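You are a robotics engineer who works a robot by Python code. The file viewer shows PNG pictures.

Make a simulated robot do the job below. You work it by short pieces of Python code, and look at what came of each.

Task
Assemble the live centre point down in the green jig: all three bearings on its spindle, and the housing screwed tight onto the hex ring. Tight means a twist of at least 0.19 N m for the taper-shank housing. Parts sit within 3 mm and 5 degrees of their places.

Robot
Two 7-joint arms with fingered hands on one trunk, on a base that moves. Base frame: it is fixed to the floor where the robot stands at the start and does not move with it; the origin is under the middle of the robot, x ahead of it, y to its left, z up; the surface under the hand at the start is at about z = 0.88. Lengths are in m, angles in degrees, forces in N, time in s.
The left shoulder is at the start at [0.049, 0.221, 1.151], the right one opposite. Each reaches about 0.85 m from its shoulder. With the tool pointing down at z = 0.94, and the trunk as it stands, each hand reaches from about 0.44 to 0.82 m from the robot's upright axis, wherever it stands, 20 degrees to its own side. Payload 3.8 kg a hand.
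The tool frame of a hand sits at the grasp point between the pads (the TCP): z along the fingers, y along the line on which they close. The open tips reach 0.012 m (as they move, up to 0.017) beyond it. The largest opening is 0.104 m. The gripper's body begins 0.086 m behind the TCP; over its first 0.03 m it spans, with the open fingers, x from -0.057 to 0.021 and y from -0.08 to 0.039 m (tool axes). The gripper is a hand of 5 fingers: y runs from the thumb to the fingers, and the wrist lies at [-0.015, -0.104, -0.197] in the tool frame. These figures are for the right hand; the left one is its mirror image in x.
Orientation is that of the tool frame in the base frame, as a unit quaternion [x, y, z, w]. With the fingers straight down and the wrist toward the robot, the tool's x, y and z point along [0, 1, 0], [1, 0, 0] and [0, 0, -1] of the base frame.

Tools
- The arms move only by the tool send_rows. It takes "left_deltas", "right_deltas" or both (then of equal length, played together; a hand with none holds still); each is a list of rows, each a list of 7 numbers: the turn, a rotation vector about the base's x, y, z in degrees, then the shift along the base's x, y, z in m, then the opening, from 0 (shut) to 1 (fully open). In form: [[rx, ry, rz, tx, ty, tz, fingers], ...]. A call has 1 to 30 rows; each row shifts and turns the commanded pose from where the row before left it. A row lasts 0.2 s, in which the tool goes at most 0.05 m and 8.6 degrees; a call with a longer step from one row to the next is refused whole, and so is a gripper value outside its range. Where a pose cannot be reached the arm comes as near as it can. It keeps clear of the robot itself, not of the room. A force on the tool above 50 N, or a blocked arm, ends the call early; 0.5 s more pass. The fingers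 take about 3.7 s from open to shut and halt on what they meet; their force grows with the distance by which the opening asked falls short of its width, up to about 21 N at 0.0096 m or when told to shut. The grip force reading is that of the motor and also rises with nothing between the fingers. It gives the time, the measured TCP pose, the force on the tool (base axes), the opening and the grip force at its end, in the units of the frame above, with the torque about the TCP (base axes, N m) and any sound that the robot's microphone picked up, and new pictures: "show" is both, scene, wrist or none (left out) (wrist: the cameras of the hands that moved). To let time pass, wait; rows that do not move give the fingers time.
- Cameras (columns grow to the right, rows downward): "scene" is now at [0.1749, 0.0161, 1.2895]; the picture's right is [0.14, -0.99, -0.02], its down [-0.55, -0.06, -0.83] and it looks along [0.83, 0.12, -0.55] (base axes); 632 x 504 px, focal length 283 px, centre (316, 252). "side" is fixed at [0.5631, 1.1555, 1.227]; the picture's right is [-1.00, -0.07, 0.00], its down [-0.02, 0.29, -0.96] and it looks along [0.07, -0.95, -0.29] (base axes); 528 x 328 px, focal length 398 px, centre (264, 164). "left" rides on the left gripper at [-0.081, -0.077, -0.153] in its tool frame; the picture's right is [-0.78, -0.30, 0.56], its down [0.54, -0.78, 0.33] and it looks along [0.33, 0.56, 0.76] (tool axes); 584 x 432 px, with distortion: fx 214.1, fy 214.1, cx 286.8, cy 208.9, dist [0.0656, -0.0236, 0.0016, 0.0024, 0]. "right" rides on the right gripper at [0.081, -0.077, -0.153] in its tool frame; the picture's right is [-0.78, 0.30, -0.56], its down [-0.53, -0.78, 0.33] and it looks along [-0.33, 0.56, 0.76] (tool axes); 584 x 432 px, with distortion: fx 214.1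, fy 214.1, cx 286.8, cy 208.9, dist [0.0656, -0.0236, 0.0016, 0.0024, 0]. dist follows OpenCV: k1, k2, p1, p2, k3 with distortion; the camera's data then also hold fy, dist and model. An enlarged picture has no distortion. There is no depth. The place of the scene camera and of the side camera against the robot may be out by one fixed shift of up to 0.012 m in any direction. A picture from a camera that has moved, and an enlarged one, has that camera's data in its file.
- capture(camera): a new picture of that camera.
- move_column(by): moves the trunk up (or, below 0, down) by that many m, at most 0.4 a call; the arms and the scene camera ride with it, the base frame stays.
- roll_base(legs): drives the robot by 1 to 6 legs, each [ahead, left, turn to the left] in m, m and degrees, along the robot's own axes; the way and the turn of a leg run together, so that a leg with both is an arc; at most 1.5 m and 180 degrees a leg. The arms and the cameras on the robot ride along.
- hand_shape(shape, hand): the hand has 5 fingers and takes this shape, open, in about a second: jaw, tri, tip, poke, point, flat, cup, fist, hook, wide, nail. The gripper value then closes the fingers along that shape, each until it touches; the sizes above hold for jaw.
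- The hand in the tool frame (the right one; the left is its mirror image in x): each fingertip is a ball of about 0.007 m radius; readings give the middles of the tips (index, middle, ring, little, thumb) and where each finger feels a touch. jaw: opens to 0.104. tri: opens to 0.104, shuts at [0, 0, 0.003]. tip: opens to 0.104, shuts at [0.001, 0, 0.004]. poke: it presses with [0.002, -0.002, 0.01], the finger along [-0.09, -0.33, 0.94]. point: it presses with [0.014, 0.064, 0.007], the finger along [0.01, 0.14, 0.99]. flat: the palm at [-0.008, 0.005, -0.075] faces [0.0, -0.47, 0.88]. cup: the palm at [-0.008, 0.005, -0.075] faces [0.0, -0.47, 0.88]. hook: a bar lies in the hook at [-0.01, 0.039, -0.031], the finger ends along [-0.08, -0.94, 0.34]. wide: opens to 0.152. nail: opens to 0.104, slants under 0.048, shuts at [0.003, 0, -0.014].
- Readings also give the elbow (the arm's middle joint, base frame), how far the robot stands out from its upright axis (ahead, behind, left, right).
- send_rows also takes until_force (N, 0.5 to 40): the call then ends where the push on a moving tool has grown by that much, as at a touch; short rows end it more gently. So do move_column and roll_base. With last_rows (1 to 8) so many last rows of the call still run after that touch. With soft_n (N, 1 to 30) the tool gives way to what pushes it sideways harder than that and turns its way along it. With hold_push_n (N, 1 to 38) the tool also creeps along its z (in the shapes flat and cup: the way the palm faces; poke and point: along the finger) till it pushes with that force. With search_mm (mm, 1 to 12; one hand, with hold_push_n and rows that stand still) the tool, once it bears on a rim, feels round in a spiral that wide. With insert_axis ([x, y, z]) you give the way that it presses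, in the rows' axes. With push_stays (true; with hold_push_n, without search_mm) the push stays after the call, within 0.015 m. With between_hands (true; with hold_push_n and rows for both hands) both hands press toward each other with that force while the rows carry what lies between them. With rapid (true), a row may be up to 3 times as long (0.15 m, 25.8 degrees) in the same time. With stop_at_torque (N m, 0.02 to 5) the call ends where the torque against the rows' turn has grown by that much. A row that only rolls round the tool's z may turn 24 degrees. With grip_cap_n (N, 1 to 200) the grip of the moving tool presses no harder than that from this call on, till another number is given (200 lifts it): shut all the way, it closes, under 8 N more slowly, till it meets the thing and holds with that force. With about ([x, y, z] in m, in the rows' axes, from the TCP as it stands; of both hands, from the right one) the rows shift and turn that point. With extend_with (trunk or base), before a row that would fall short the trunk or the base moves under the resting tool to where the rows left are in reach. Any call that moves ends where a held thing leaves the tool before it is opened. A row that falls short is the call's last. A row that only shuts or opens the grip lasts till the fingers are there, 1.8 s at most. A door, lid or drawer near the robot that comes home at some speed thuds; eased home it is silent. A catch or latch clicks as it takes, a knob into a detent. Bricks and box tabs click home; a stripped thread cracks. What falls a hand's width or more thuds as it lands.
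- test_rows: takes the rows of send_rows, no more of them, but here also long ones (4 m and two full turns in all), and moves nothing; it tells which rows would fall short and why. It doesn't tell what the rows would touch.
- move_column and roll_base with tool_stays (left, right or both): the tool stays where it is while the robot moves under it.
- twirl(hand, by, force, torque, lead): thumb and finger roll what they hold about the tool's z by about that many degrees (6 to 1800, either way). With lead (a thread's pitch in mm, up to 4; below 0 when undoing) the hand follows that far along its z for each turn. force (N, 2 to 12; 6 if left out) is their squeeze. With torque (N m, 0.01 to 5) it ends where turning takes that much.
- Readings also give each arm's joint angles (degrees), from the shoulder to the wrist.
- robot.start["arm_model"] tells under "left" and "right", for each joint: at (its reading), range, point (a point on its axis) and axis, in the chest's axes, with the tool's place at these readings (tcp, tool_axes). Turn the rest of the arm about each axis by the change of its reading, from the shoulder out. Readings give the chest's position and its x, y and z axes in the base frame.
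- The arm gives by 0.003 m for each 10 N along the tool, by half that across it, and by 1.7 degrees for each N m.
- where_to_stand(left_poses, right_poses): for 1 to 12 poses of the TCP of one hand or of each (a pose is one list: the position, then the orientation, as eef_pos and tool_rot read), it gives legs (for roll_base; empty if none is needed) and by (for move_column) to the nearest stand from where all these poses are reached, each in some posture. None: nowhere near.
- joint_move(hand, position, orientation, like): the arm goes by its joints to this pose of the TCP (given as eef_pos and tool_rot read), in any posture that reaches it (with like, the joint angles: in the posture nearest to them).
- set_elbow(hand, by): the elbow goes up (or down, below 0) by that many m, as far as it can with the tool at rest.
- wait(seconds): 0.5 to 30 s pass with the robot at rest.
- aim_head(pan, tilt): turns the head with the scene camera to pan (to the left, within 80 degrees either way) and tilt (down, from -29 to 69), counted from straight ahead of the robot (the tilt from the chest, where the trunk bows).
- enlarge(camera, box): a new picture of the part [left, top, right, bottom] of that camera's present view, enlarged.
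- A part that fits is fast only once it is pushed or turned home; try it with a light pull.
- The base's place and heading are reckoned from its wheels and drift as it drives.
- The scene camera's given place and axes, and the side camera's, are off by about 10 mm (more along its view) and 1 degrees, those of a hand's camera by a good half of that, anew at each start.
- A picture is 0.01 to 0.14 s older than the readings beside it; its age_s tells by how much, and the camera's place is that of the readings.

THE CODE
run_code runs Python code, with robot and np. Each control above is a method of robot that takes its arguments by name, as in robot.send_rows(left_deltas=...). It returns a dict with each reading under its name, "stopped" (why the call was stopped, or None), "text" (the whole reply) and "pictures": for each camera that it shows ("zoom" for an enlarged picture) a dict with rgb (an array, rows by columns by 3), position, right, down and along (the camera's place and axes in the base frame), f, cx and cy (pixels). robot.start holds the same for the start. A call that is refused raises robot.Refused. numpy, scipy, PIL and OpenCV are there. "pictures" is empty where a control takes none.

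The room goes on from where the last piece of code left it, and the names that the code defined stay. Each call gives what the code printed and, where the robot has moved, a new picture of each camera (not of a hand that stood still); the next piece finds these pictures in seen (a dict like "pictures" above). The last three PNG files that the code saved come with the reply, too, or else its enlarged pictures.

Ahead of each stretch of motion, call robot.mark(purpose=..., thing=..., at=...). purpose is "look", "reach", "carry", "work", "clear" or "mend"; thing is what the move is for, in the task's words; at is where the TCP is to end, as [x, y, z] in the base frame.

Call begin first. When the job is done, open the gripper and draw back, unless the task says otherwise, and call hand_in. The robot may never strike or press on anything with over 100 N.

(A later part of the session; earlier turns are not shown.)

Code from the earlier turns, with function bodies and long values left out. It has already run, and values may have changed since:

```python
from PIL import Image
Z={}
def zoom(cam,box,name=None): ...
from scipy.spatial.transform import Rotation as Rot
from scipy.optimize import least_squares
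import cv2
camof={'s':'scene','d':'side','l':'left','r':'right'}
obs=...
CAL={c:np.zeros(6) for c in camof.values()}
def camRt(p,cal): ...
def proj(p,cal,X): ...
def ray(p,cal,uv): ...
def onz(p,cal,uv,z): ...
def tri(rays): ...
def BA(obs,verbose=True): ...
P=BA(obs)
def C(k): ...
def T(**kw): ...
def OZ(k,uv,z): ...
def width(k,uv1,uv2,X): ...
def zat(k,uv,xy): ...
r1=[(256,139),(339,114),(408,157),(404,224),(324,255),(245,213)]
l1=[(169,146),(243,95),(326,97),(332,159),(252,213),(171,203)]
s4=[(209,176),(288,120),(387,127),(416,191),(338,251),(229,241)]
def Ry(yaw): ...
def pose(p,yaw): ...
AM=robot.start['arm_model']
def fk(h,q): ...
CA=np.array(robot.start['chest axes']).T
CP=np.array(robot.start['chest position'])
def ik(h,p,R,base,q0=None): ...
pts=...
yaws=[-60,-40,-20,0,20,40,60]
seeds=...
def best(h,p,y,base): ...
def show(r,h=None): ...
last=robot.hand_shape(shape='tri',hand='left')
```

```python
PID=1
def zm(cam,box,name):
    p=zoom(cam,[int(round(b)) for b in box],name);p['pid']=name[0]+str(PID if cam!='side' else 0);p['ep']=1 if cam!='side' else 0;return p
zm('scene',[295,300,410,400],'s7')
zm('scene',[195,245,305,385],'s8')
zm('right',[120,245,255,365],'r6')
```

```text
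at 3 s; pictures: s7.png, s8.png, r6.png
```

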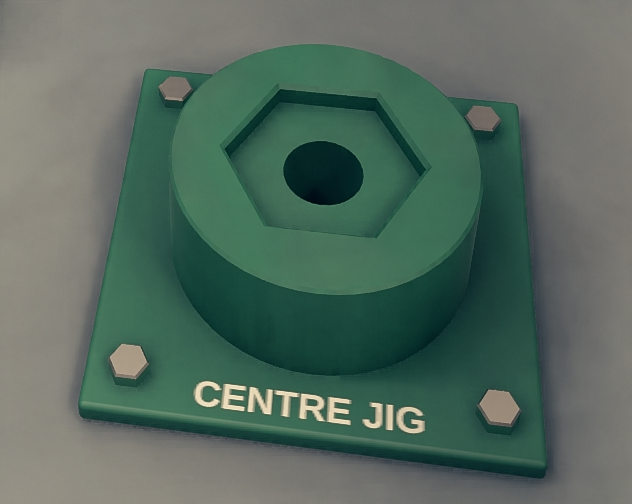

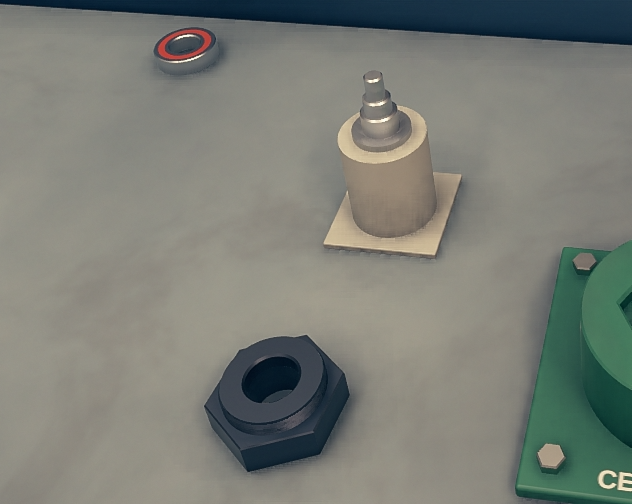

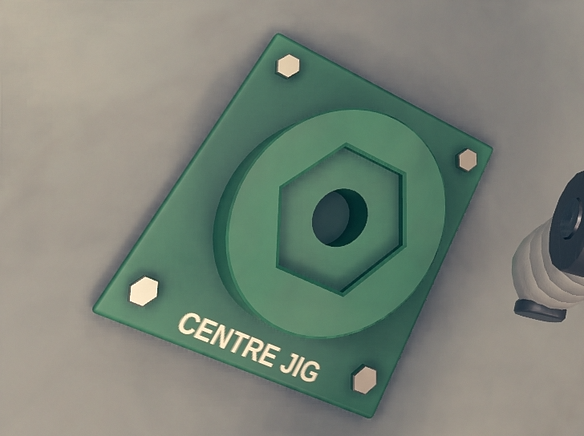

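```python
zm('right',[20,180,180,315],'r7')
zm('left',[405,55,560,195],'l6')
zm('left',[270,120,360,230],'l7')
```

```text
at 3 s; pictures: r7.png, l6.png, l7.png
```

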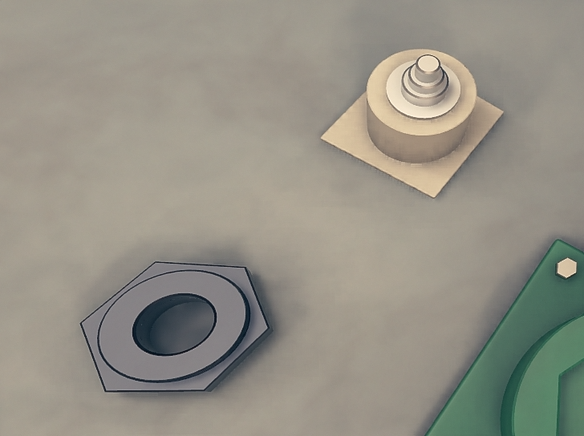

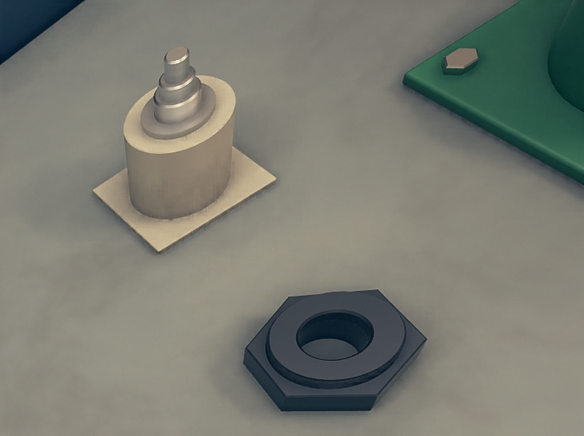

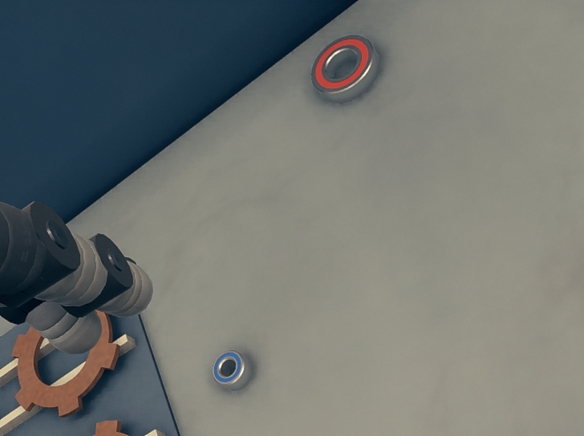

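```python
def add(k,**kw):
    for n,uv in kw.items(): obs.setdefault(n,{})[k]=uv
add('s7',B1=(128.5,360),B2=(499,407.5),B3=(483.5,118),B4=(174.5,88),J=(323.3,173))
add('s8',B1=(551,456),B4=(585,261.5),sp=(373,75.5),red=(185.5,44),hex=(271,379))
add('r6',B1=(144,291),B2=(365,379.5),B3=(468,160),B4=(289,65.5),J=(340,217.3))
add('r7',B4=(567,267.5),sp=(428.5,63.5),hex=(174,324.3))
add('l6',B4=(461.5,58),sp=(176.5,54),hex=(335.5,334.5))
add('l7',red=(341.5,64),blue=(228,366.5))
add('r1',J=(329.5,188.5));add('l1',J=(246.5,164.5));add('s4',J=(314.5,200.5))
for n in('P1','P2','P3'):obs.pop(n,None)
EP=np.zeros(3);PN={}
def camRt2(k,CALv,EPv,PNv):
    p=Z[k];c=camof[k[0]]
    R,t=camRt(p,CALv[c]+PNv.get(p['pid'],0))
    if p['ep']==0:
        Q=cv2.Rodrigues(np.array([0,0,EPv[2]]))[0];R=Q@R;t=Q@t+np.array([EPv[0],EPv[1],0])
    return R,t
def fixed(k):
    R,t=camRt2(k,CAL,EP,PN);p=dict(Z[k]);p.update(position=t,right=R[:,0],down=R[:,1],along=R[:,2]);return p
z6=np.zeros(6)
def RAY(k,uv): return ray(fixed(k),z6,uv)
def T(**kw): return tri([RAY(k,uv) for k,uv in kw.items()])
def OZ(k,uv,z): return onz(fixed(k),z6,uv,z)
def PR(k,X): return proj(fixed(k),z6,X)
known={}
def BA(verbose=True):
    global EP,PN,P
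    names=[n for n in obs if len(obs[n])>1 or n in known];cams=list(CAL)
    ks=sorted({k for n in names for k in obs[n]});pids=sorted({Z[k]['pid'] for k in ks if k[0]!='d'})
    X0=np.array([T(**obs[n]) if len(obs[n])>1 else known[n][0] for n in names]);n0=27+6*len(pids)
    def unpack(v):
        return {c:v[6*i:6*i+6] for i,c in enumerate(cams)},v[24:27],{q:v[27+6*i:33+6*i] for i,q in enumerate(pids)},dict(zip(names,v[n0:].reshape(-1,3)))
    def res(v):
        cal,ep,pn,X=unpack(v);r=[]
        RT={k:camRt2(k,cal,ep,pn) for k in ks}
        for n in names:
            for k,uv in obs[n].items():
                R,t=RT[k];c=(X[n]-t)@R;p=Z[k]
                r+=[(p['cx']+p['f']*c[0]/c[2]-uv[0])/.6,(p['cy']+p['f']*c[1]/c[2]-uv[1])/.6]
            if n in known: r+=list((X[n]-known[n][0])/known[n][1])
        for c in cams:
            s=(0.009,0.014) if c in('scene','side') else (0.004,0.007)
            r+=list(cal[c][:3]/s[0])+list(cal[c][3:]/s[1])
        r+=list(ep/np.array([.004,.004,.008]))
        for q in pids: r+=list(pn[q][:3]/.0004)+list(pn[q][3:]/.001)
        zb=np.array([X['B%d'%i][2] for i in(1,2,3,4)]);r+=list((zb-zb.mean())/.0001)
        return np.array(r)
    v0=np.r_[np.concatenate([CAL[c] for c in cams]),EP,np.concatenate([PN.get(q,z6) for q in pids]),X0.ravel()]
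    s=least_squares(res,v0,x_scale=0.001,loss='soft_l1',f_scale=2.5)
    sd=np.sqrt(np.diag(np.linalg.inv(s.jac.T@s.jac)))
    cal,EP,PN,X=unpack(s.x);CAL.update(cal);P.update(X)
    if verbose:
        for c in cams:print(c,CAL[c][:3],np.degrees(CAL[c][3:]))
        print('EP',EP,'cost',s.cost)
        for i,n in enumerate(names):
            e={k:np.linalg.norm(PR(k,P[n])[0]-uv) for k,uv in obs[n].items()};w=max(e,key=e.get)
            print(n,P[n],sd[n0+3*i:n0+3+3*i],w,round(e[w],1))
BA()
# motion helpers
CMD={h:[np.array(last[h+'_eef_pos']),Rot.from_quat(last[h+'_tool_rot']),1.0] for h in('left','right')}
from scipy.interpolate import CubicSpline
def path(h,way,R=None,g=None,step=0.035,rstep=6.5,n=None,rspan=(0,1),gspan=(0,1),rad=0.03):
    p0,Ra,g0=CMD[h];R=Ra if R is None else R;g=g0 if g is None else g
    W=[p0]+[np.array(w,float) for w in way];D=[W[0]]
    for i in range(1,len(W)-1):
        a,b,c=W[i-1:i+2];la,lc=np.linalg.norm(a-b),np.linalg.norm(c-b);r_=min(rad,la/2,lc/2)
        A=b+(a-b)/la*r_;B=b+(c-b)/lc*r_
        D+=[(1-u)**2*A+2*u*(1-u)*b+u*u*B for u in np.linspace(0,1,9)]
    D=np.array(D+[W[-1]]);s=np.r_[0,np.cumsum(np.linalg.norm(np.diff(D,axis=0),axis=1)+1e-9)]
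    rv=np.degrees((R*Ra.inv()).as_rotvec())
    if n is None:
        n=int(np.ceil(max(s[-1]/step,np.linalg.norm(rv)/rstep/(rspan[1]-rspan[0]),1)))
        if n>2:n+=2
    w=np.ones(n)
    if n>4:w[0]=w[-1]=.35;w[1]=w[-2]=.75
    u=np.r_[0,np.cumsum(w)]/w.sum()
    X=np.stack([np.interp(u*s[-1],s,D[:,j]) for j in range(3)],1)
    ur=np.clip((u-rspan[0])/(rspan[1]-rspan[0]),0,1)
    rows=[list(map(float,np.r_[rv*(ur[i+1]-ur[i]),X[i+1]-X[i],g if u[i+1]>gspan[0] else g0])) for i in range(n)]
    return rows,[W[-1],R,g]
def go(left=None,right=None,**kw):
    global last
    a={}
    if left:a['left_deltas']=left[0]
    if right:a['right_deltas']=right[0]
    last=robot.send_rows(**a,**kw)
    for h,x in(('left',left),('right',right)):
        if x:
            CMD[h]=x[1]
            if last['stopped'] or 'hold_push_n' in kw or 'soft_n' in kw: CMD[h]=[np.array(last[h+'_eef_pos']),x[1][1],x[1][2]]
    return last
def test(left=None,right=None):
    a={}
    if left:a['left_deltas']=left[0]
    if right:a['right_deltas']=right[0]
    t=robot.test_rows(**a);print(t['text']);return t
hx=P['hex']
Lp=path('left',[[hx[0],hx[1],1.0],[hx[0],hx[1],0.945]],Ry(22.3),0.78,rad=0.05)
Rp=path('right',[[0.70,0.0,1.17]],Ry(0),n=len(Lp[0]))
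t=test(Lp,Rp);print(len(Lp[0]),t.keys())
```

```text
scene [-0.0116 -0.0131  0.007 ] [-1.061  -0.4856  0.7798]
side [-0.0097  0.0007 -0.0015] [-0.2326 -0.1376  0.1175]
left [0.0023 0.0015 0.006 ] [ 0.146   0.0353 -0.1815]
right [ 0.0042  0.0046 -0.0057] [ 0.4618 -0.0847 -0.158 ]
EP [ 0.0003  0.001  -0.0018] cost 29.183414819000607
B1 [0.5384 0.2475 0.8949] [0.0033 0.0036 0.0046] s7 0.7
B2 [0.536  0.136  0.8949] [0.0034 0.0042 0.0046] d1 0.5
B3 [0.6476 0.1334 0.8949] [0.0037 0.0043 0.0046] s4 0.8
B4 [0.6502 0.2454 0.895 ] [0.0036 0.0037 0.0046] r6 0.9
sp [0.6865 0.3581 0.9808] [0.0036 0.0032 0.0041] s1 0.6
red [0.8186 0.5432 0.8952] [0.0042 0.0033 0.0046] l7 0.8
thr [0.7728 0.0474 0.8916] [0.0044 0.0049 0.0048] d1 0.5
blue [0.6767 0.6904 0.8946] [0.0037 0.0035 0.0046] l7 0.7
hous [ 0.5292 -0.2347  1.041 ] [0.0042 0.0067 0.004 ] r4 0.3
hex [0.5534 0.3773 0.9084] [0.0032 0.0031 0.0045] r7 1.1
J [0.5927 0.1906 0.9243] [0.0034 0.0039 0.0045] s7 0.4
every row is in reach
left fingertips at the last pose, as now bent (base frame): [[0.61, 0.391, 0.943], [0.605, 0.407, 0.942], [0.537, 0.397, 1.0], [0.531, 0.407, 1.002], [0.498, 0.353, 0.944]]
right fingertips at the last pose, as now bent (base frame): [[0.757, 0.004, 1.168], [0.758, -0.013, 1.167], [0.758, -0.03, 1.171], [0.756, -0.045, 1.19], [0.64, -0.001, 1.169]]
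12 dict_keys(['stopped', 'text', 'every row is in reach', 'left fingertips at the last pose, as now bent (base frame)', 'right fingertips at the last pose, as now bent (base frame)', 'pictures'])
at 3 s; pictures: scene, side
```

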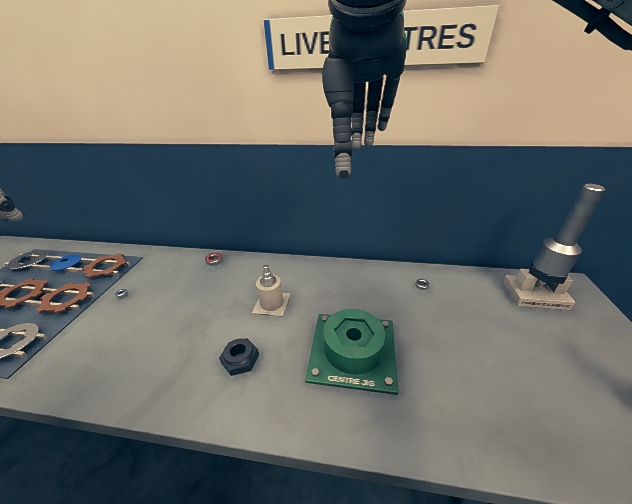

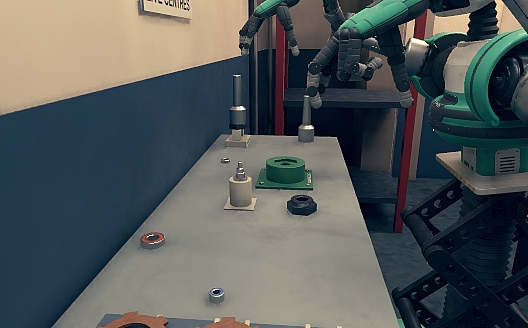

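```python
robot.mark(purpose='reach',thing='hex ring',at=[float(hx[0]),float(hx[1]),0.897])
go(Lp,Rp);show(last);PID+=1
```

```text
stopped: None
t: 5.5
left_eef_pos: [0.5543, 0.3763, 0.9433]
left_tool_rot: [0.558, 0.83, 0.0, 0.001]
left_force: [0.5, 0.4, -0.1]
left_wrist_torque: [0.02, 0.01, 0.02]
left_opening: 0.0822
left_gripper_force: 0.2
left_shape: tri
left_fingertips: [[-0.0086, 0.0472, 0.0036], [0.0089, 0.0475, 0.0042], [0.0243, -0.0073, -0.0556], [0.0373, -0.0077, -0.0609], [0.0005, -0.0486, 0.0033]]
left_joint angles: [-29.5, 133.2, 32.1, 132.4, 65.2, -62.6, 106.5]
left_elbow: [0.2978, 0.5912, 1.3046]
right_eef_pos: [0.6992, 0.0001, 1.171]
right_tool_rot: [0.706, 0.708, 0.001, -0.001]
right_force: [0.4, 0.3, 0.3]
right_wrist_torque: [-0.02, -0.01, -0.01]
right_opening: 0.1038
right_gripper_force: 0.0
right_shape: jaw
right_fingertips: [[0.005, 0.0574, 0.0029], [-0.0108, 0.0593, 0.0041], [-0.0284, 0.0587, 0.0003], [-0.0426, 0.0575, -0.0194], [-0.0006, -0.0587, 0.0018]]
right_joint angles: [108.9, 38.7, -68.6, 84.7, -110.2, 92.4, -138.1]
right_elbow: [0.388, -0.2148, 1.2076]
left joints allow a turn about the tool's z of: [50.0, -90.0]
right joints allow a turn about the tool's z of: [90.0, -30.0]
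trunk travel left (down, up): [-0.229, 0.228]
robot x, y, heading: [0.1028, 0.1672, -0.0]
stands out: [0.676, 0.392, 0.499, 0.459]
chest position: [0.1088, 0.167, 1.1562]
chest axes: [[0.9906, 0.0005, -0.1368], [-0.0005, 1.0, 0.0001], [0.1368, 0.0, 0.9906]]
head pan, tilt: [7.9, 25.6]
at 6 s; pictures: scene, right, left, side
```

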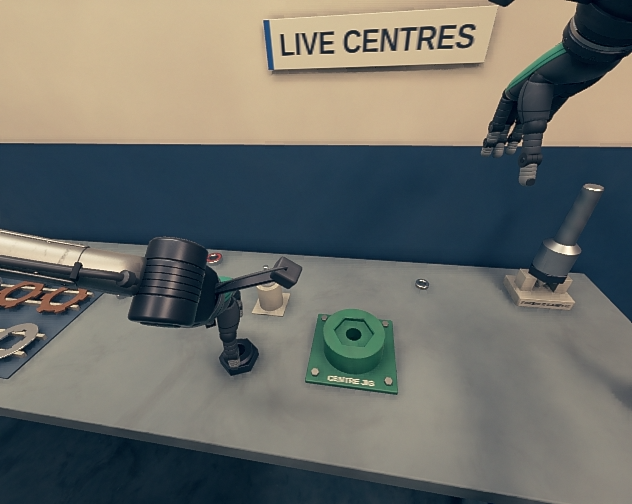

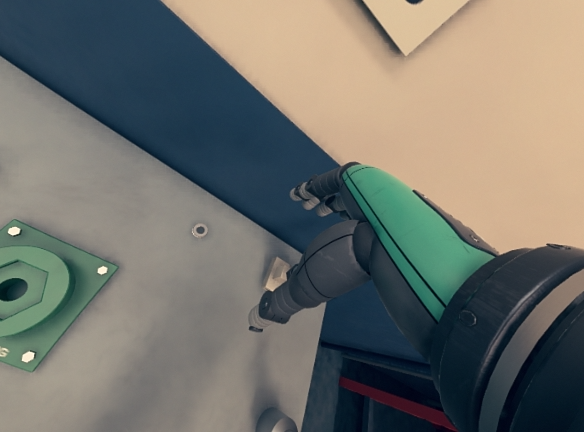

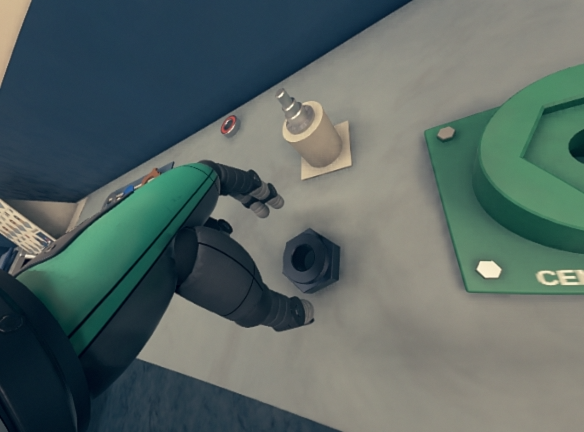

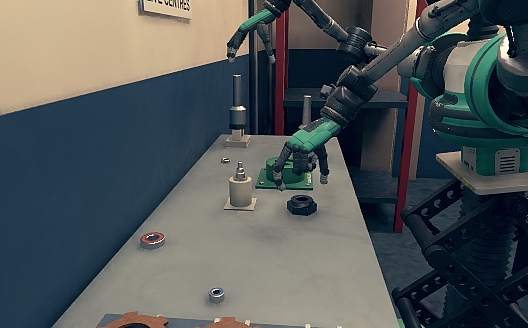

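```python
zm('left',[205,75,365,195],'l8')
zm('left',[260,215,380,305],'l9')
zm('left',[400,110,560,295],'l10')
```

```text
at 6 s; pictures: l8.png, l9.png, l10.png
```

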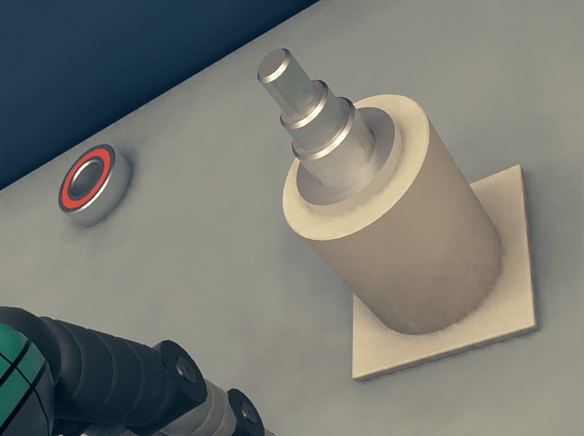

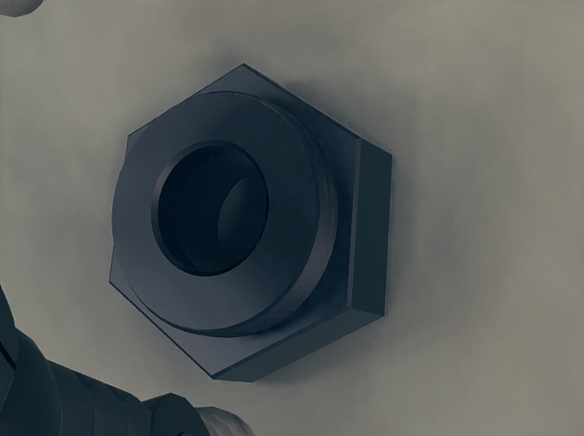

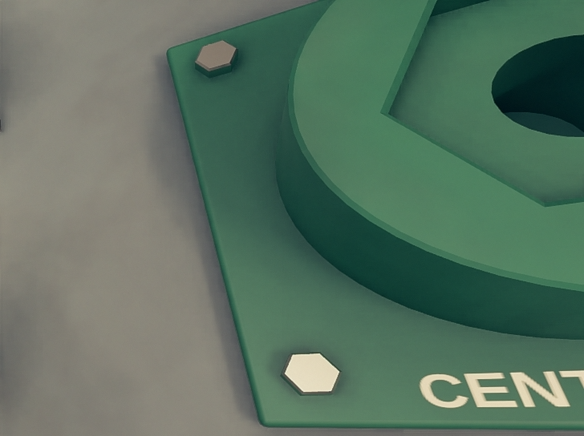

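```python
def tips(h,r=None):
    r=r or last
    return np.array(r[h+'_eef_pos'])+Rot.from_quat(r[h+'_tool_rot']).apply(np.array(r[h+'_fingertips']))
def draw(k,circ=(),balls=(),pts=(),sc=1,out=None):
    im=np.ascontiguousarray(Z[k]['rgb']).copy()
    if sc!=1: im=cv2.resize(im,None,fx=sc,fy=sc,interpolation=cv2.INTER_CUBIC)
    f=fixed(k);S=lambda uv:np.round(((uv+.5)*sc-.5)*16).astype(np.int32)
    for X,r in circ:
        a=np.linspace(0,2*np.pi,48);U=S(PR(k,np.array(X)+r*np.stack([np.cos(a),np.sin(a),0*a],1)))
        for u in U: cv2.circle(im,tuple(map(int,u)),10,(255,255,0),-1,cv2.LINE_AA,4)
    for X in balls:
        u=S(PR(k,X)[0]);r=0.007*f['f']/((X-f['position'])@f['along'])*sc
        cv2.circle(im,tuple(map(int,u)),int(r*16),(255,0,0),1,cv2.LINE_AA,4)
    for X in pts:
        u=S(PR(k,X)[0]);cv2.circle(im,tuple(map(int,u)),24,(255,0,255),-1,cv2.LINE_AA,4)
    Image.fromarray(im).save((out or k)+'.png')
zm('side',[255,155,345,220],'d7');draw('d7',balls=tips('left')[[0,1,4]])
zm('right',[0,205,225,380],'r8')
zm('left',[215,175,345,345],'l11');draw('l11',balls=tips('left')[[0,1,4]])
```

```text
at 6 s; pictures: d7.png, r8.png, l11.png
```

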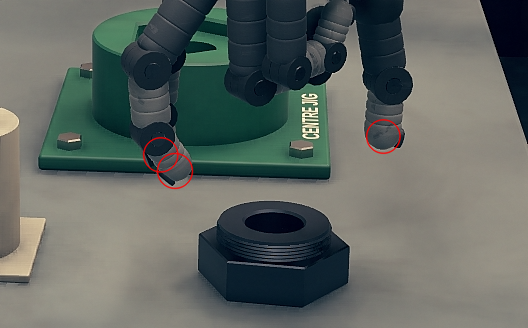

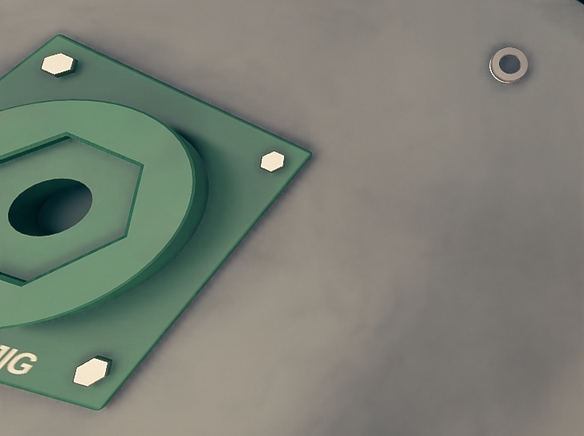

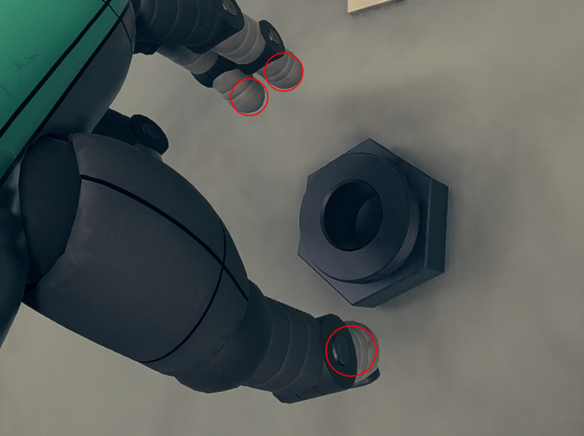

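```python
add('l8',sp=(272,65),red=(85.5,178));add('l9',hex=(209.5,207.5));add('l10',B1=(313,372.5),B4=(216,54.5))
add('r8',B4=(58,63.5),B3=(272,161.5),B2=(90.5,372),J=(50.5,207.3),thr=(509.5,64))
tp=tips('left')
for n,i in(('ti',0),('tm',1),('tt',4)):known[n]=(tp[i],0.0008)
add('d7',tm=(176.5,166),tt=(383.5,134));add('l11',ti=(283.5,71),tm=(247,95.5),tt=(353,347))
BA()
H=np.array([OZ('l9',uv,P['hex'][2]-0.0083) for uv in [(244,64),(361,139),(350,309),(213,379),(109,281),(128,135)]])
hc=H.mean(0);print(hc,np.linalg.norm(H-hc,axis=1),np.degrees(np.arctan2(*(H-hc)[:,1::-1].T))%60)
print('bottom',T(l5=(197,374),d5=(313,286)),T(l5=(356,377),d5=(403,238)))
for k,L in (('r1',r1),('l1',l1),('s4',s4)):
    J=np.array([OZ(k,uv,P['J'][2]+0.0073) for uv in L]);jc=J.mean(0)
    print(k,jc,(np.degrees(np.arctan2(*(J-jc)[:,1::-1].T))%60).mean())
```

```text
scene [-0.0106 -0.0121  0.0062] [-1.0283 -0.5193  0.719 ]
side [-0.0106  0.0033 -0.0016] [-0.1534 -0.1161  0.1087]
left [0.0025 0.0021 0.006 ] [ 0.1555  0.0192 -0.2002]
right [ 0.0044  0.0054 -0.0058] [ 0.5001 -0.0662 -0.2196]
EP [ 0.0003  0.0001 -0.0012] cost 39.40758078438969
B1 [0.5383 0.2465 0.8935] [0.0006 0.0006 0.0007] s7 0.7
B2 [0.5361 0.1347 0.8935] [0.0008 0.0007 0.0007] r1 0.4
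B3 [0.6481 0.1323 0.8935] [0.0008 0.0008 0.0007] s4 0.8
B4 [0.6505 0.2446 0.8935] [0.0006 0.0006 0.0007] s7 0.9
sp [0.6867 0.3578 0.9796] [0.0005 0.0006 0.0006] l8 0.8
red [0.8188 0.5435 0.8938] [0.0008 0.0007 0.0008] l7 0.6
thr [0.7736 0.0462 0.8903] [0.001  0.001  0.0009] d1 0.5
blue [0.6767 0.6909 0.8932] [0.0009 0.0008 0.0008] l7 0.6
hous [ 0.5297 -0.237   1.0402] [0.0016 0.0015 0.0011] r4 0.2
hex [0.5533 0.3768 0.9068] [0.0005 0.0005 0.0006] d1 1.7
J [0.5929 0.1895 0.923 ] [0.0007 0.0007 0.0007] s7 0.4
tm [0.5947 0.4027 0.9398] [0.0005 0.0005 0.0006] d7 0.5
tt [0.5096 0.3579 0.9394] [0.0005 0.0005 0.0006] d7 0.9
ti [0.6012 0.3861 0.9397] [0.0006 0.0006 0.0007] l11 0.0
[0.5534 0.377  0.8985] [0.0315 0.0316 0.0317 0.0316 0.0316 0.0319] [52.2688 52.1269 52.196  52.6617 51.9793 52.3647]
bottom [0.5421 0.4066 0.8813] [0.523  0.3813 0.8811]
r1 [0.5931 0.1892 0.9303] 28.88368661319238
l1 [0.5931 0.1892 0.9303] 28.861330424507752
s4 [0.5932 0.1897 0.9303] 29.022030775948483
at 6 s; pictures: none, as the robot has not moved
```

```python
def sync(h): CMD[h][0]=np.array(last[h+'_eef_pos'])
def grip(h,g,n=1):
    return [[0,0,0,0,0,0,float(g)]]*n,[CMD[h][0],CMD[h][1],g]
sync('left')
go(left=path('left',[[0.5534,0.377,0.898]],g=0.66,n=5),until_force=8)
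print(last['stopped'],last['left_eef_pos'],last['left_force'],last['left_opening'])
if not last['stopped']:
    go(left=grip('left',0),grip_cap_n=15)
show(last,'left');PID+=1
zm('side',[255,165,345,225],'d8');zm('left',[215,175,345,325],'l12')
```

```text
None [0.5538, 0.377, 0.9005] [-0.1, -0.3, 0.4] 0.0694
stopped: None
t: 10.4
left_eef_pos: [0.553, 0.3777, 0.8993]
left_tool_rot: [0.558, 0.83, 0.0, 0.0]
left_force: [-0.2, -0.5, -0.4]
left_mean force: [0.46, 0.18, -0.16]
left_wrist_torque: [0.0, -0.01, 0.0]
left_opening: 0.0489
left_gripper_force: 15.0
left_shape: tri
left_fingertips: [[-0.0091, 0.0306, 0.0038], [0.0088, 0.0314, 0.0043], [0.0252, -0.0058, -0.0654], [0.0376, -0.0059, -0.0703], [-0.0002, -0.0328, 0.0025]]
left_touch: [[-0.0096, 0.0273, 0.0031], [0.0092, 0.0259, 0.0044], -, -, [-0.0001, -0.0283, 0.0026]]
left_joint angles: [-38.9, 132.1, 33.3, 131.9, 56.0, -63.5, 111.4]
left_elbow: [0.3168, 0.5949, 1.2777]
left joints allow a turn about the tool's z of: [50.0, -90.0]
trunk travel left (down, up): [-0.229, 0.228]
robot x, y, heading: [0.1028, 0.1672, -0.0]
stands out: [0.677, 0.392, 0.503, 0.459]
chest position: [0.1091, 0.1672, 1.1561]
chest axes: [[0.9905, 0.0005, -0.1372], [-0.0006, 1.0, -0.0001], [0.1372, 0.0002, 0.9905]]
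head pan, tilt: [7.9, 25.6]
at 10 s; pictures: scene, left, side, d8.png, l12.png
```

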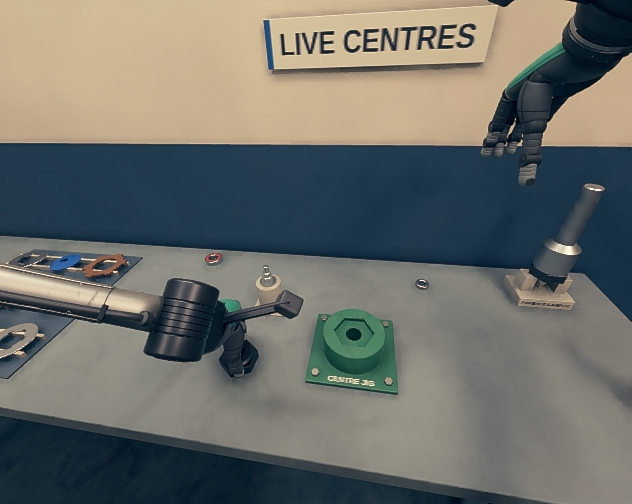

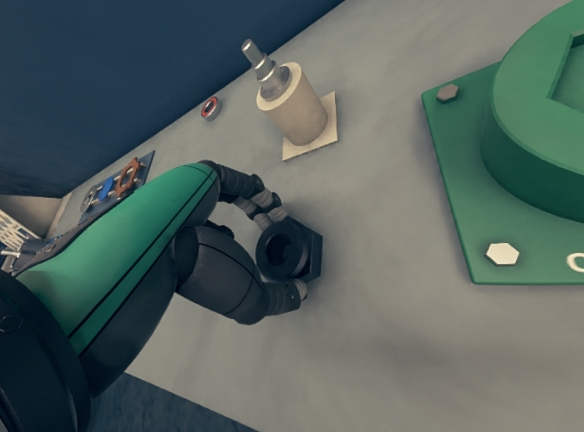

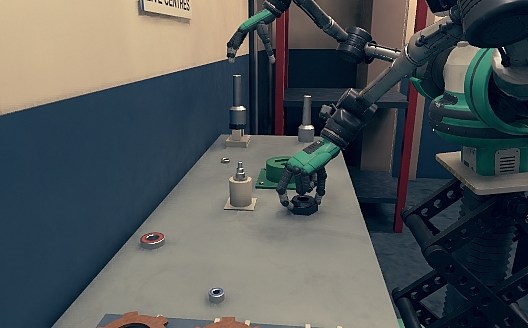

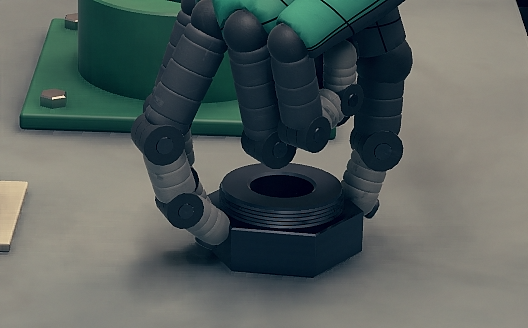

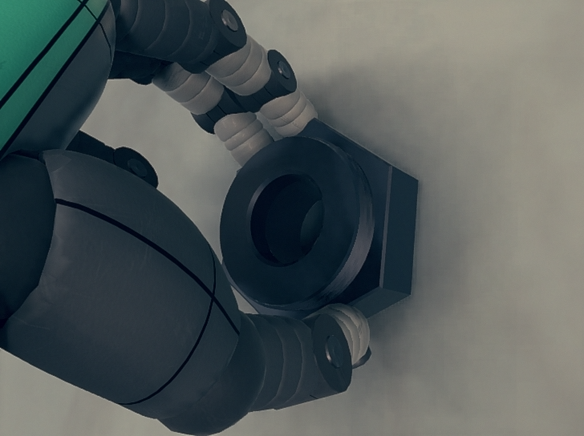

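```python
JX=np.array([0.5930,0.1894])
robot.mark(purpose='carry',thing='hex ring',at=[0.593,0.1894,0.9413])
p0=CMD['left'][0]
go(left=path('left',[p0+[0,0,0.02]],n=3))
show(last,'left');PID+=1
zm('side',[255,165,345,225],'d9');zm('left',[215,175,345,325],'l13')
Lp=path('left',[[p0[0],p0[1],0.978],[JX[0],JX[1],0.978],[JX[0],JX[1],0.958]],Ry(-1.1),step=0.025,rad=0.04);test(Lp)
```

```text
stopped: None
t: 11.6
left_eef_pos: [0.5536, 0.3773, 0.9204]
left_tool_rot: [0.558, 0.83, 0.0, 0.002]
left_force: [1.3, 0.5, -4.7]
left_wrist_torque: [0.01, -0.03, 0.02]
left_opening: 0.0489
left_gripper_force: 15.1
left_shape: tri
left_fingertips: [[-0.0091, 0.0306, 0.0038], [0.0088, 0.0314, 0.0043], [0.0248, -0.0051, -0.0646], [0.0369, -0.005, -0.0708], [-0.0002, -0.0328, 0.0025]]
left_touch: [[-0.01, 0.0267, 0.0049], [0.0088, 0.0252, 0.0041], -, -, [-0.0003, -0.0278, 0.0026]]
left_joint angles: [-35.6, 131.0, 34.0, 132.5, 59.7, -64.3, 108.4]
left_elbow: [0.3048, 0.5988, 1.2834]
left joints allow a turn about the tool's z of: [50.0, -90.0]
trunk travel left (down, up): [-0.229, 0.228]
robot x, y, heading: [0.1028, 0.1672, -0.0]
stands out: [0.677, 0.392, 0.506, 0.459]
chest position: [0.1091, 0.1672, 1.1562]
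chest axes: [[0.9906, 0.0005, -0.1371], [-0.0005, 1.0, -0.0001], [0.1371, 0.0002, 0.9906]]
head pan, tilt: [7.9, 25.6]
left hand would fall short: row 12 (row 12: joint 1, 2 at its end (1 is at the shoulder); short by 0.008 m and 1.0 degrees; another posture of the arm reaches the last pose; with extend_with the robot looks for a place from which the rows are in reach)
left fingertips at the last pose, as now bent (base frame): [[0.623, 0.18, 0.957], [0.623, 0.198, 0.957], [0.587, 0.214, 1.026], [0.588, 0.226, 1.032], [0.559, 0.19, 0.958]]
at 12 s; pictures: scene, left, side, d9.png, l13.png
```

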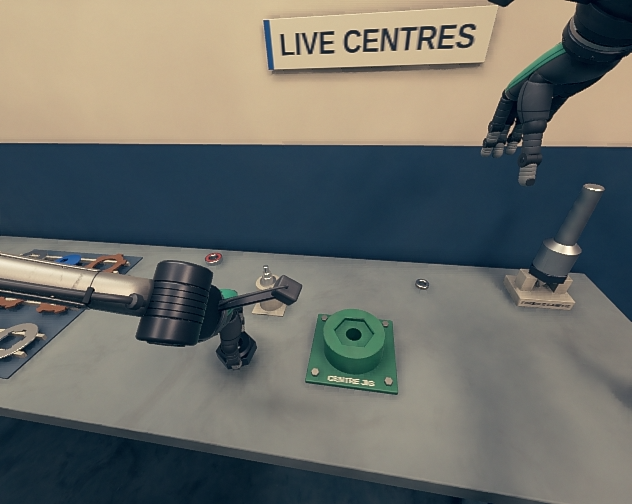

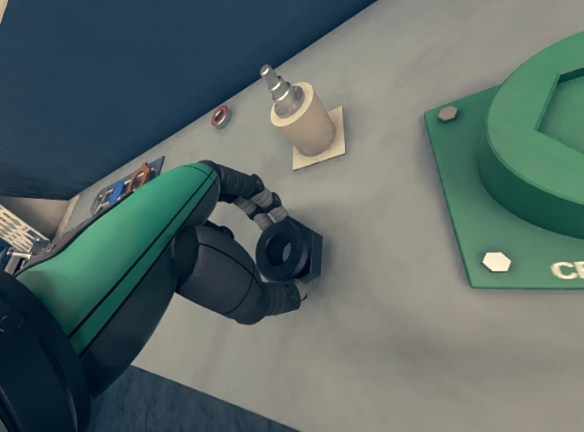

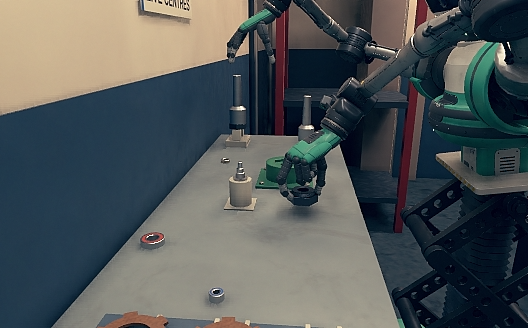

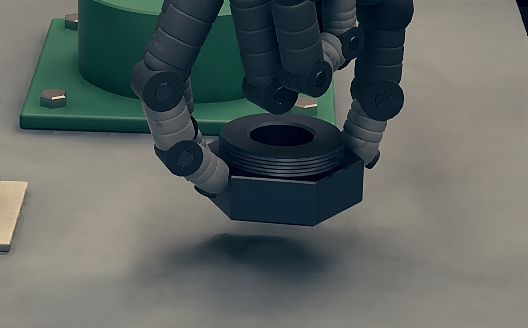

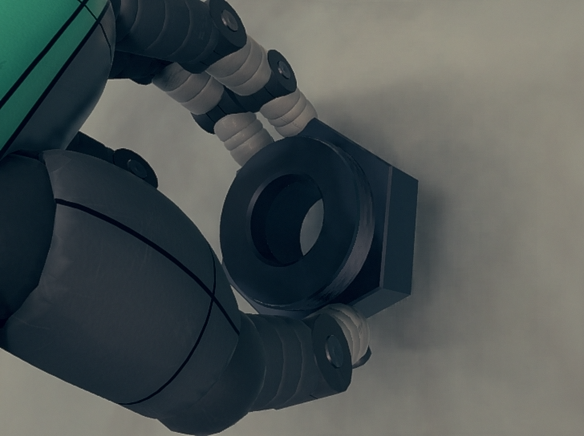

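```python
for y in(-61.1,-40,-20):
    Lp=path('left',[[p0[0],p0[1],0.978],[JX[0],JX[1],0.978],[JX[0],JX[1],0.935]],Ry(y),step=0.025,rad=0.04,rspan=(0.05,0.85));print(y,len(Lp[0]));test(Lp)
for y in(-61,-1):
    print(ik('left',[JX[0],JX[1],0.94],Ry(y),(0.098,0.167),last['left_joint angles']))
# ring in the hand
zt=last['left_eef_pos'][2]-0.0008
H=np.array([OZ('l13',uv,zt) for uv in [(317,118),(392,166),(381,288)]]);print(H)
c=H[0]+H[2]-H[1];print(c,np.degrees(np.arctan2(*(H-c)[:,1::-1].T))%60)
c=T(l13=(285.5,219),d9=(281.5,134.5));print(c,c-np.array(last['left_eef_pos']),OZ('l13',(285.5,219),zt+0.0083))
```

```text
-61.1 19
every row is in reach
left fingertips at the last pose, as now bent (base frame): [[0.599, 0.157, 0.934], [0.615, 0.166, 0.934], [0.612, 0.205, 1.003], [0.622, 0.211, 1.009], [0.576, 0.218, 0.935]]
-40 14
every row is in reach
left fingertips at the last pose, as now bent (base frame): [[0.61, 0.162, 0.934], [0.622, 0.176, 0.934], [0.604, 0.212, 1.003], [0.612, 0.221, 1.009], [0.567, 0.21, 0.935]]
-20 14
every row is in reach
left fingertips at the last pose, as now bent (base frame): [[0.618, 0.17, 0.934], [0.624, 0.187, 0.934], [0.596, 0.214, 1.003], [0.6, 0.226, 1.009], [0.561, 0.2, 0.935]]
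(array([-54.8047, 143.7113,  55.6018, 106.5025, 108.2003, -31.2062,  -1.4069]), np.float64(0.001848259419330259), np.float64(3.288673505606937))
(array([-66.    , 147.    ,  71.456 , 115.8079,  59.6479, -70.3483,  90.0392]), np.float64(5.698095168251938), np.float64(1.4210854715202004e-14))
[[0.5816 0.3714 0.9196]
 [0.5629 0.347  0.9196]
 [0.5316 0.351  0.9196]]
[0.5503 0.3754 0.9196] [52.5636 53.8458 52.5194]
[0.5513 0.3763 0.9269] [-0.0023 -0.001   0.0065] [0.55   0.3755 0.9279]
at 12 s; pictures: scene, side
```

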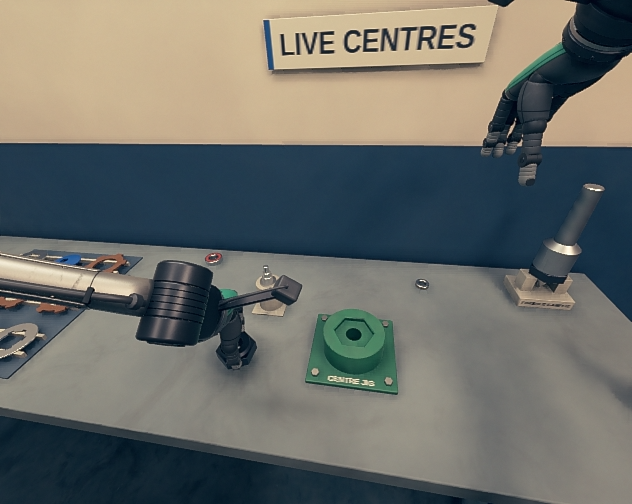

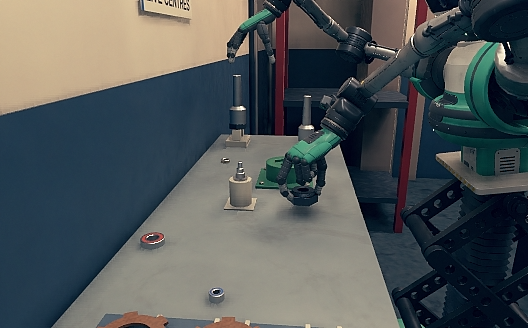

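```python
sync('left');p0=CMD['left'][0]
tg=[0.5943,0.1869]
Lp=path('left',[[p0[0],p0[1],0.978],tg+[0.978],tg+[0.957]],Ry(-61.3),step=0.025,rad=0.04,rspan=(0.03,0.92))
go(left=Lp);show(last,'left');PID+=1
zm('side',[240,125,330,190],'d10');zm('scene',[295,285,410,400],'s9');zm('left',[200,165,400,345],'l14')
```

```text
stopped: None
t: 15.5
left_eef_pos: [0.592, 0.1865, 0.9594]
left_tool_rot: [0.969, 0.248, 0.002, -0.001]
left_force: [-0.4, -1.3, -3.7]
left_wrist_torque: [-0.03, -0.03, -0.02]
left_opening: 0.0478
left_gripper_force: 15.2
left_shape: tri
left_fingertips: [[-0.0091, 0.0306, 0.0038], [0.0088, 0.0314, 0.0043], [0.0256, -0.0035, -0.0649], [0.0369, -0.005, -0.0708], [-0.0015, -0.0341, 0.0033]]
left_touch: [[-0.0089, 0.0269, 0.0043], [0.0089, 0.0256, 0.0042], -, -, [-0.0012, -0.0292, 0.0027]]
left_joint angles: [-53.3, 143.7, 57.2, 106.5, 109.9, -33.3, -1.7]
left_elbow: [0.3747, 0.5428, 1.2585]
left joints allow a turn about the tool's z of: [30.0, -50.0]
trunk travel left (down, up): [-0.229, 0.228]
robot x, y, heading: [0.1028, 0.1672, -0.0]
stands out: [0.677, 0.392, 0.45, 0.459]
chest position: [0.1092, 0.167, 1.1562]
chest axes: [[0.9905, 0.0005, -0.1372], [-0.0005, 1.0, 0.0], [0.1372, 0.0, 0.9905]]
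head pan, tilt: [7.9, 25.6]
at 15 s; pictures: scene, left, side, d10.png, s9.png, l14.png
```

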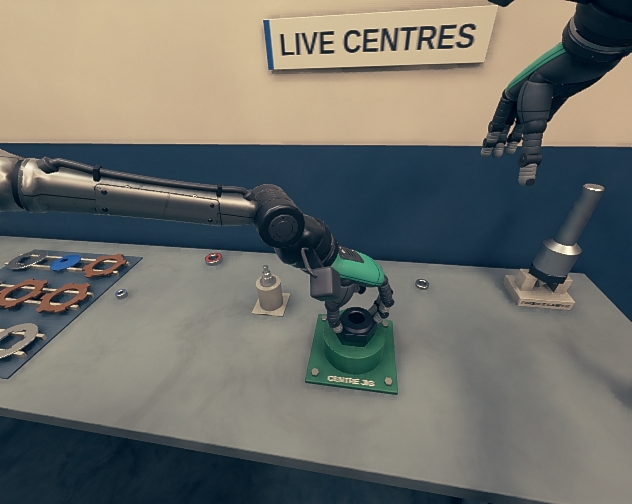

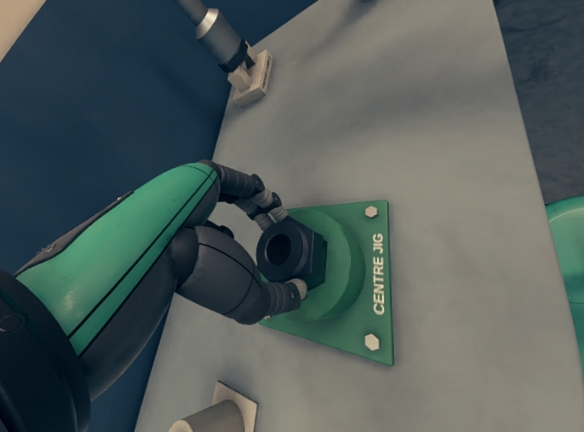

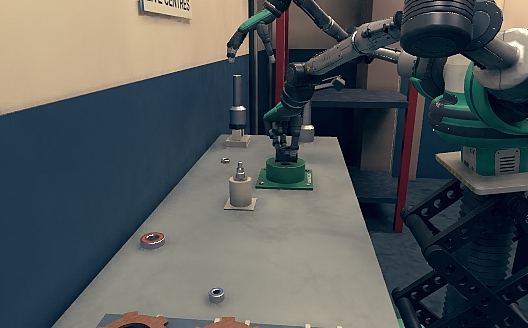

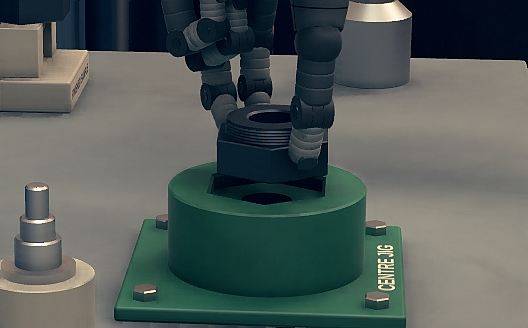

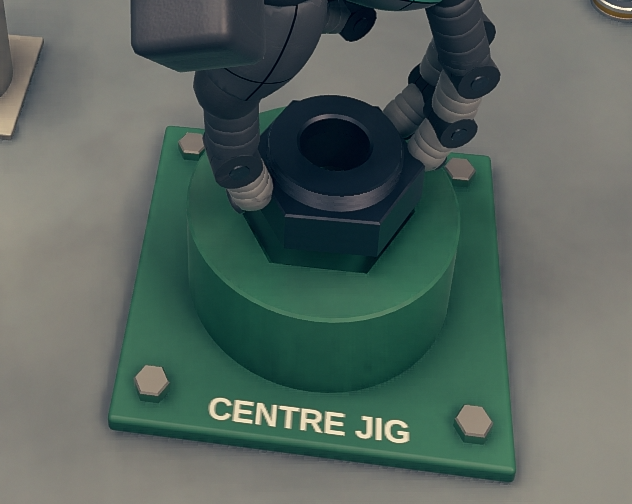

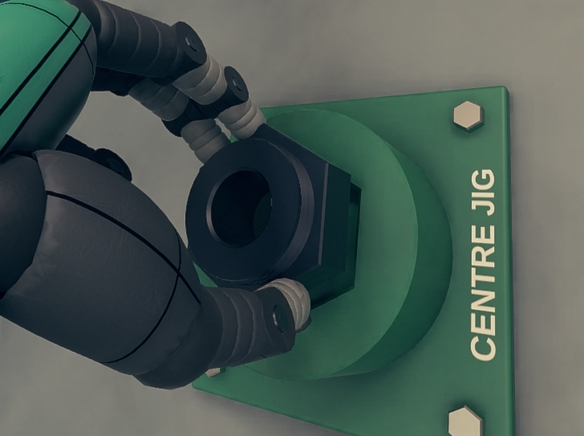

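```python
add('s9',B1=(151.5,380),B2=(473.5,420.5),B3=(460,169));add('l14',B2=(467.5,115))
BA(False)
def hexfit(ob,x0):
    # ob: (picture, uv, corner index or None, height over the bottom)
    def f(v):
        R=Rot.from_euler('zyx',v[3:],degrees=True);r=[]
        for k,uv,i,h in ob:
            X=np.array([0,0,h]) if i is None else np.array([0.0317*np.cos(np.radians(60*i)),0.0317*np.sin(np.radians(60*i)),h])
            r+=list(PR(k,v[:3]+R.apply(X))[0]-uv)
        return r
    s=least_squares(f,x0,x_scale=[.001]*3+[1]*3);print(s.x,np.round(s.fun,1));return s.x
ht=0.0174;hb=0.0257
v=hexfit([('s9',(284.5,214),2,ht),('s9',(381,221),3,ht),('s9',(285,248),2,0),('s9',(378,256),3,0),('s9',(293,101),0,ht),('s9',(335,142.3),None,hb),
('l14',(266,123),4,ht),('l14',(327,162),3,ht),('l14',(320,263),2,ht),('l14',(350,172),3,0),('l14',(346,270),2,0),('l14',(239,206),None,hb),
('d10',(217,141),0,ht),('d10',(218,172),0,0),('d10',(270,150),1,ht),('d10',(270,183),1,0)],[0.593,0.19,0.94,29,0,0])
print(P['J'],[OZ('l14',uv,0.9303) for uv in[(362,187),(356,287)]],[OZ('s9',uv,0.9303) for uv in[(368,273),(270,263)]],CAL['left'])
```

```text
[ 0.5913  0.1857  0.9402 29.8652  1.5472 -0.6517] [ 0.7  0.4 -0.6  1.4 -0.6  0.8 -0.5  0.9  0.4 -1.3  0.3 -1.5 -2.9 -1.7  0.2 -0.9 -0.5  1.   1.9  1.6  0.2 -0.6 -1.2 -0.6 -0.8 -0.3 -1.   2.4  1.1
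 -0.5  1.5  0.7]
[0.5937 0.1895 0.923 ] [array([0.5648, 0.1721, 0.9303]), array([0.5649, 0.2064, 0.9303])] [array([0.5652, 0.1725, 0.9303]), array([0.5655, 0.2065, 0.9303])] [ 0.0031  0.0014  0.0061  0.0013  0.     -0.0051]
at 15 s; pictures: none, as the robot has not moved
```

```python
p0=CMD['left'][0]
Rn=Rot.from_euler('zyx',[-0.8,-1.0,0.4],degrees=True)*CMD['left'][1]
Lp=path('left',[p0+[0.002,0.0034,-0.004],p0+[0.002,0.0034,-0.0185]],Rn,n=9,rspan=(0,0.35),rad=0.002)
go(left=Lp,until_force=7);show(last,'left');PID+=1
zm('side',[240,125,330,190],'d11');zm('scene',[295,285,410,400],'s10');zm('left',[200,165,400,345],'l15')
```

```text
stopped: None
t: 17.5
left_eef_pos: [0.595, 0.189, 0.9414]
left_tool_rot: [0.97, 0.242, 0.008, 0.0]
left_force: [1.0, 0.7, 2.8]
left_wrist_torque: [0.1, 0.07, 0.03]
left_opening: 0.0478
left_gripper_force: 14.9
left_shape: tri
left_fingertips: [[-0.0091, 0.0306, 0.0038], [0.0087, 0.0309, 0.0042], [0.0256, -0.0035, -0.0649], [0.0369, -0.005, -0.0708], [0.0001, -0.0339, 0.003]]
left_touch: [[-0.0088, 0.0267, 0.0052], [0.008, 0.0267, 0.0055], -, -, [-0.0009, -0.0302, 0.0047]]
left_joint angles: [-54.9, 143.8, 56.0, 106.3, 108.2, -31.3, -2.7]
left_elbow: [0.3779, 0.54, 1.2492]
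left joints allow a turn about the tool's z of: [30.0, 0.0]
trunk travel left (down, up): [-0.229, 0.228]
robot x, y, heading: [0.1028, 0.1672, -0.0]
stands out: [0.676, 0.392, 0.45, 0.459]
chest position: [0.1087, 0.167, 1.1563]
chest axes: [[0.9906, 0.0006, -0.1366], [-0.0006, 1.0, 0.0001], [0.1366, 0.0, 0.9906]]
head pan, tilt: [7.9, 25.6]
at 18 s; pictures: scene, left, side, d11.png, s10.png, l15.png
```

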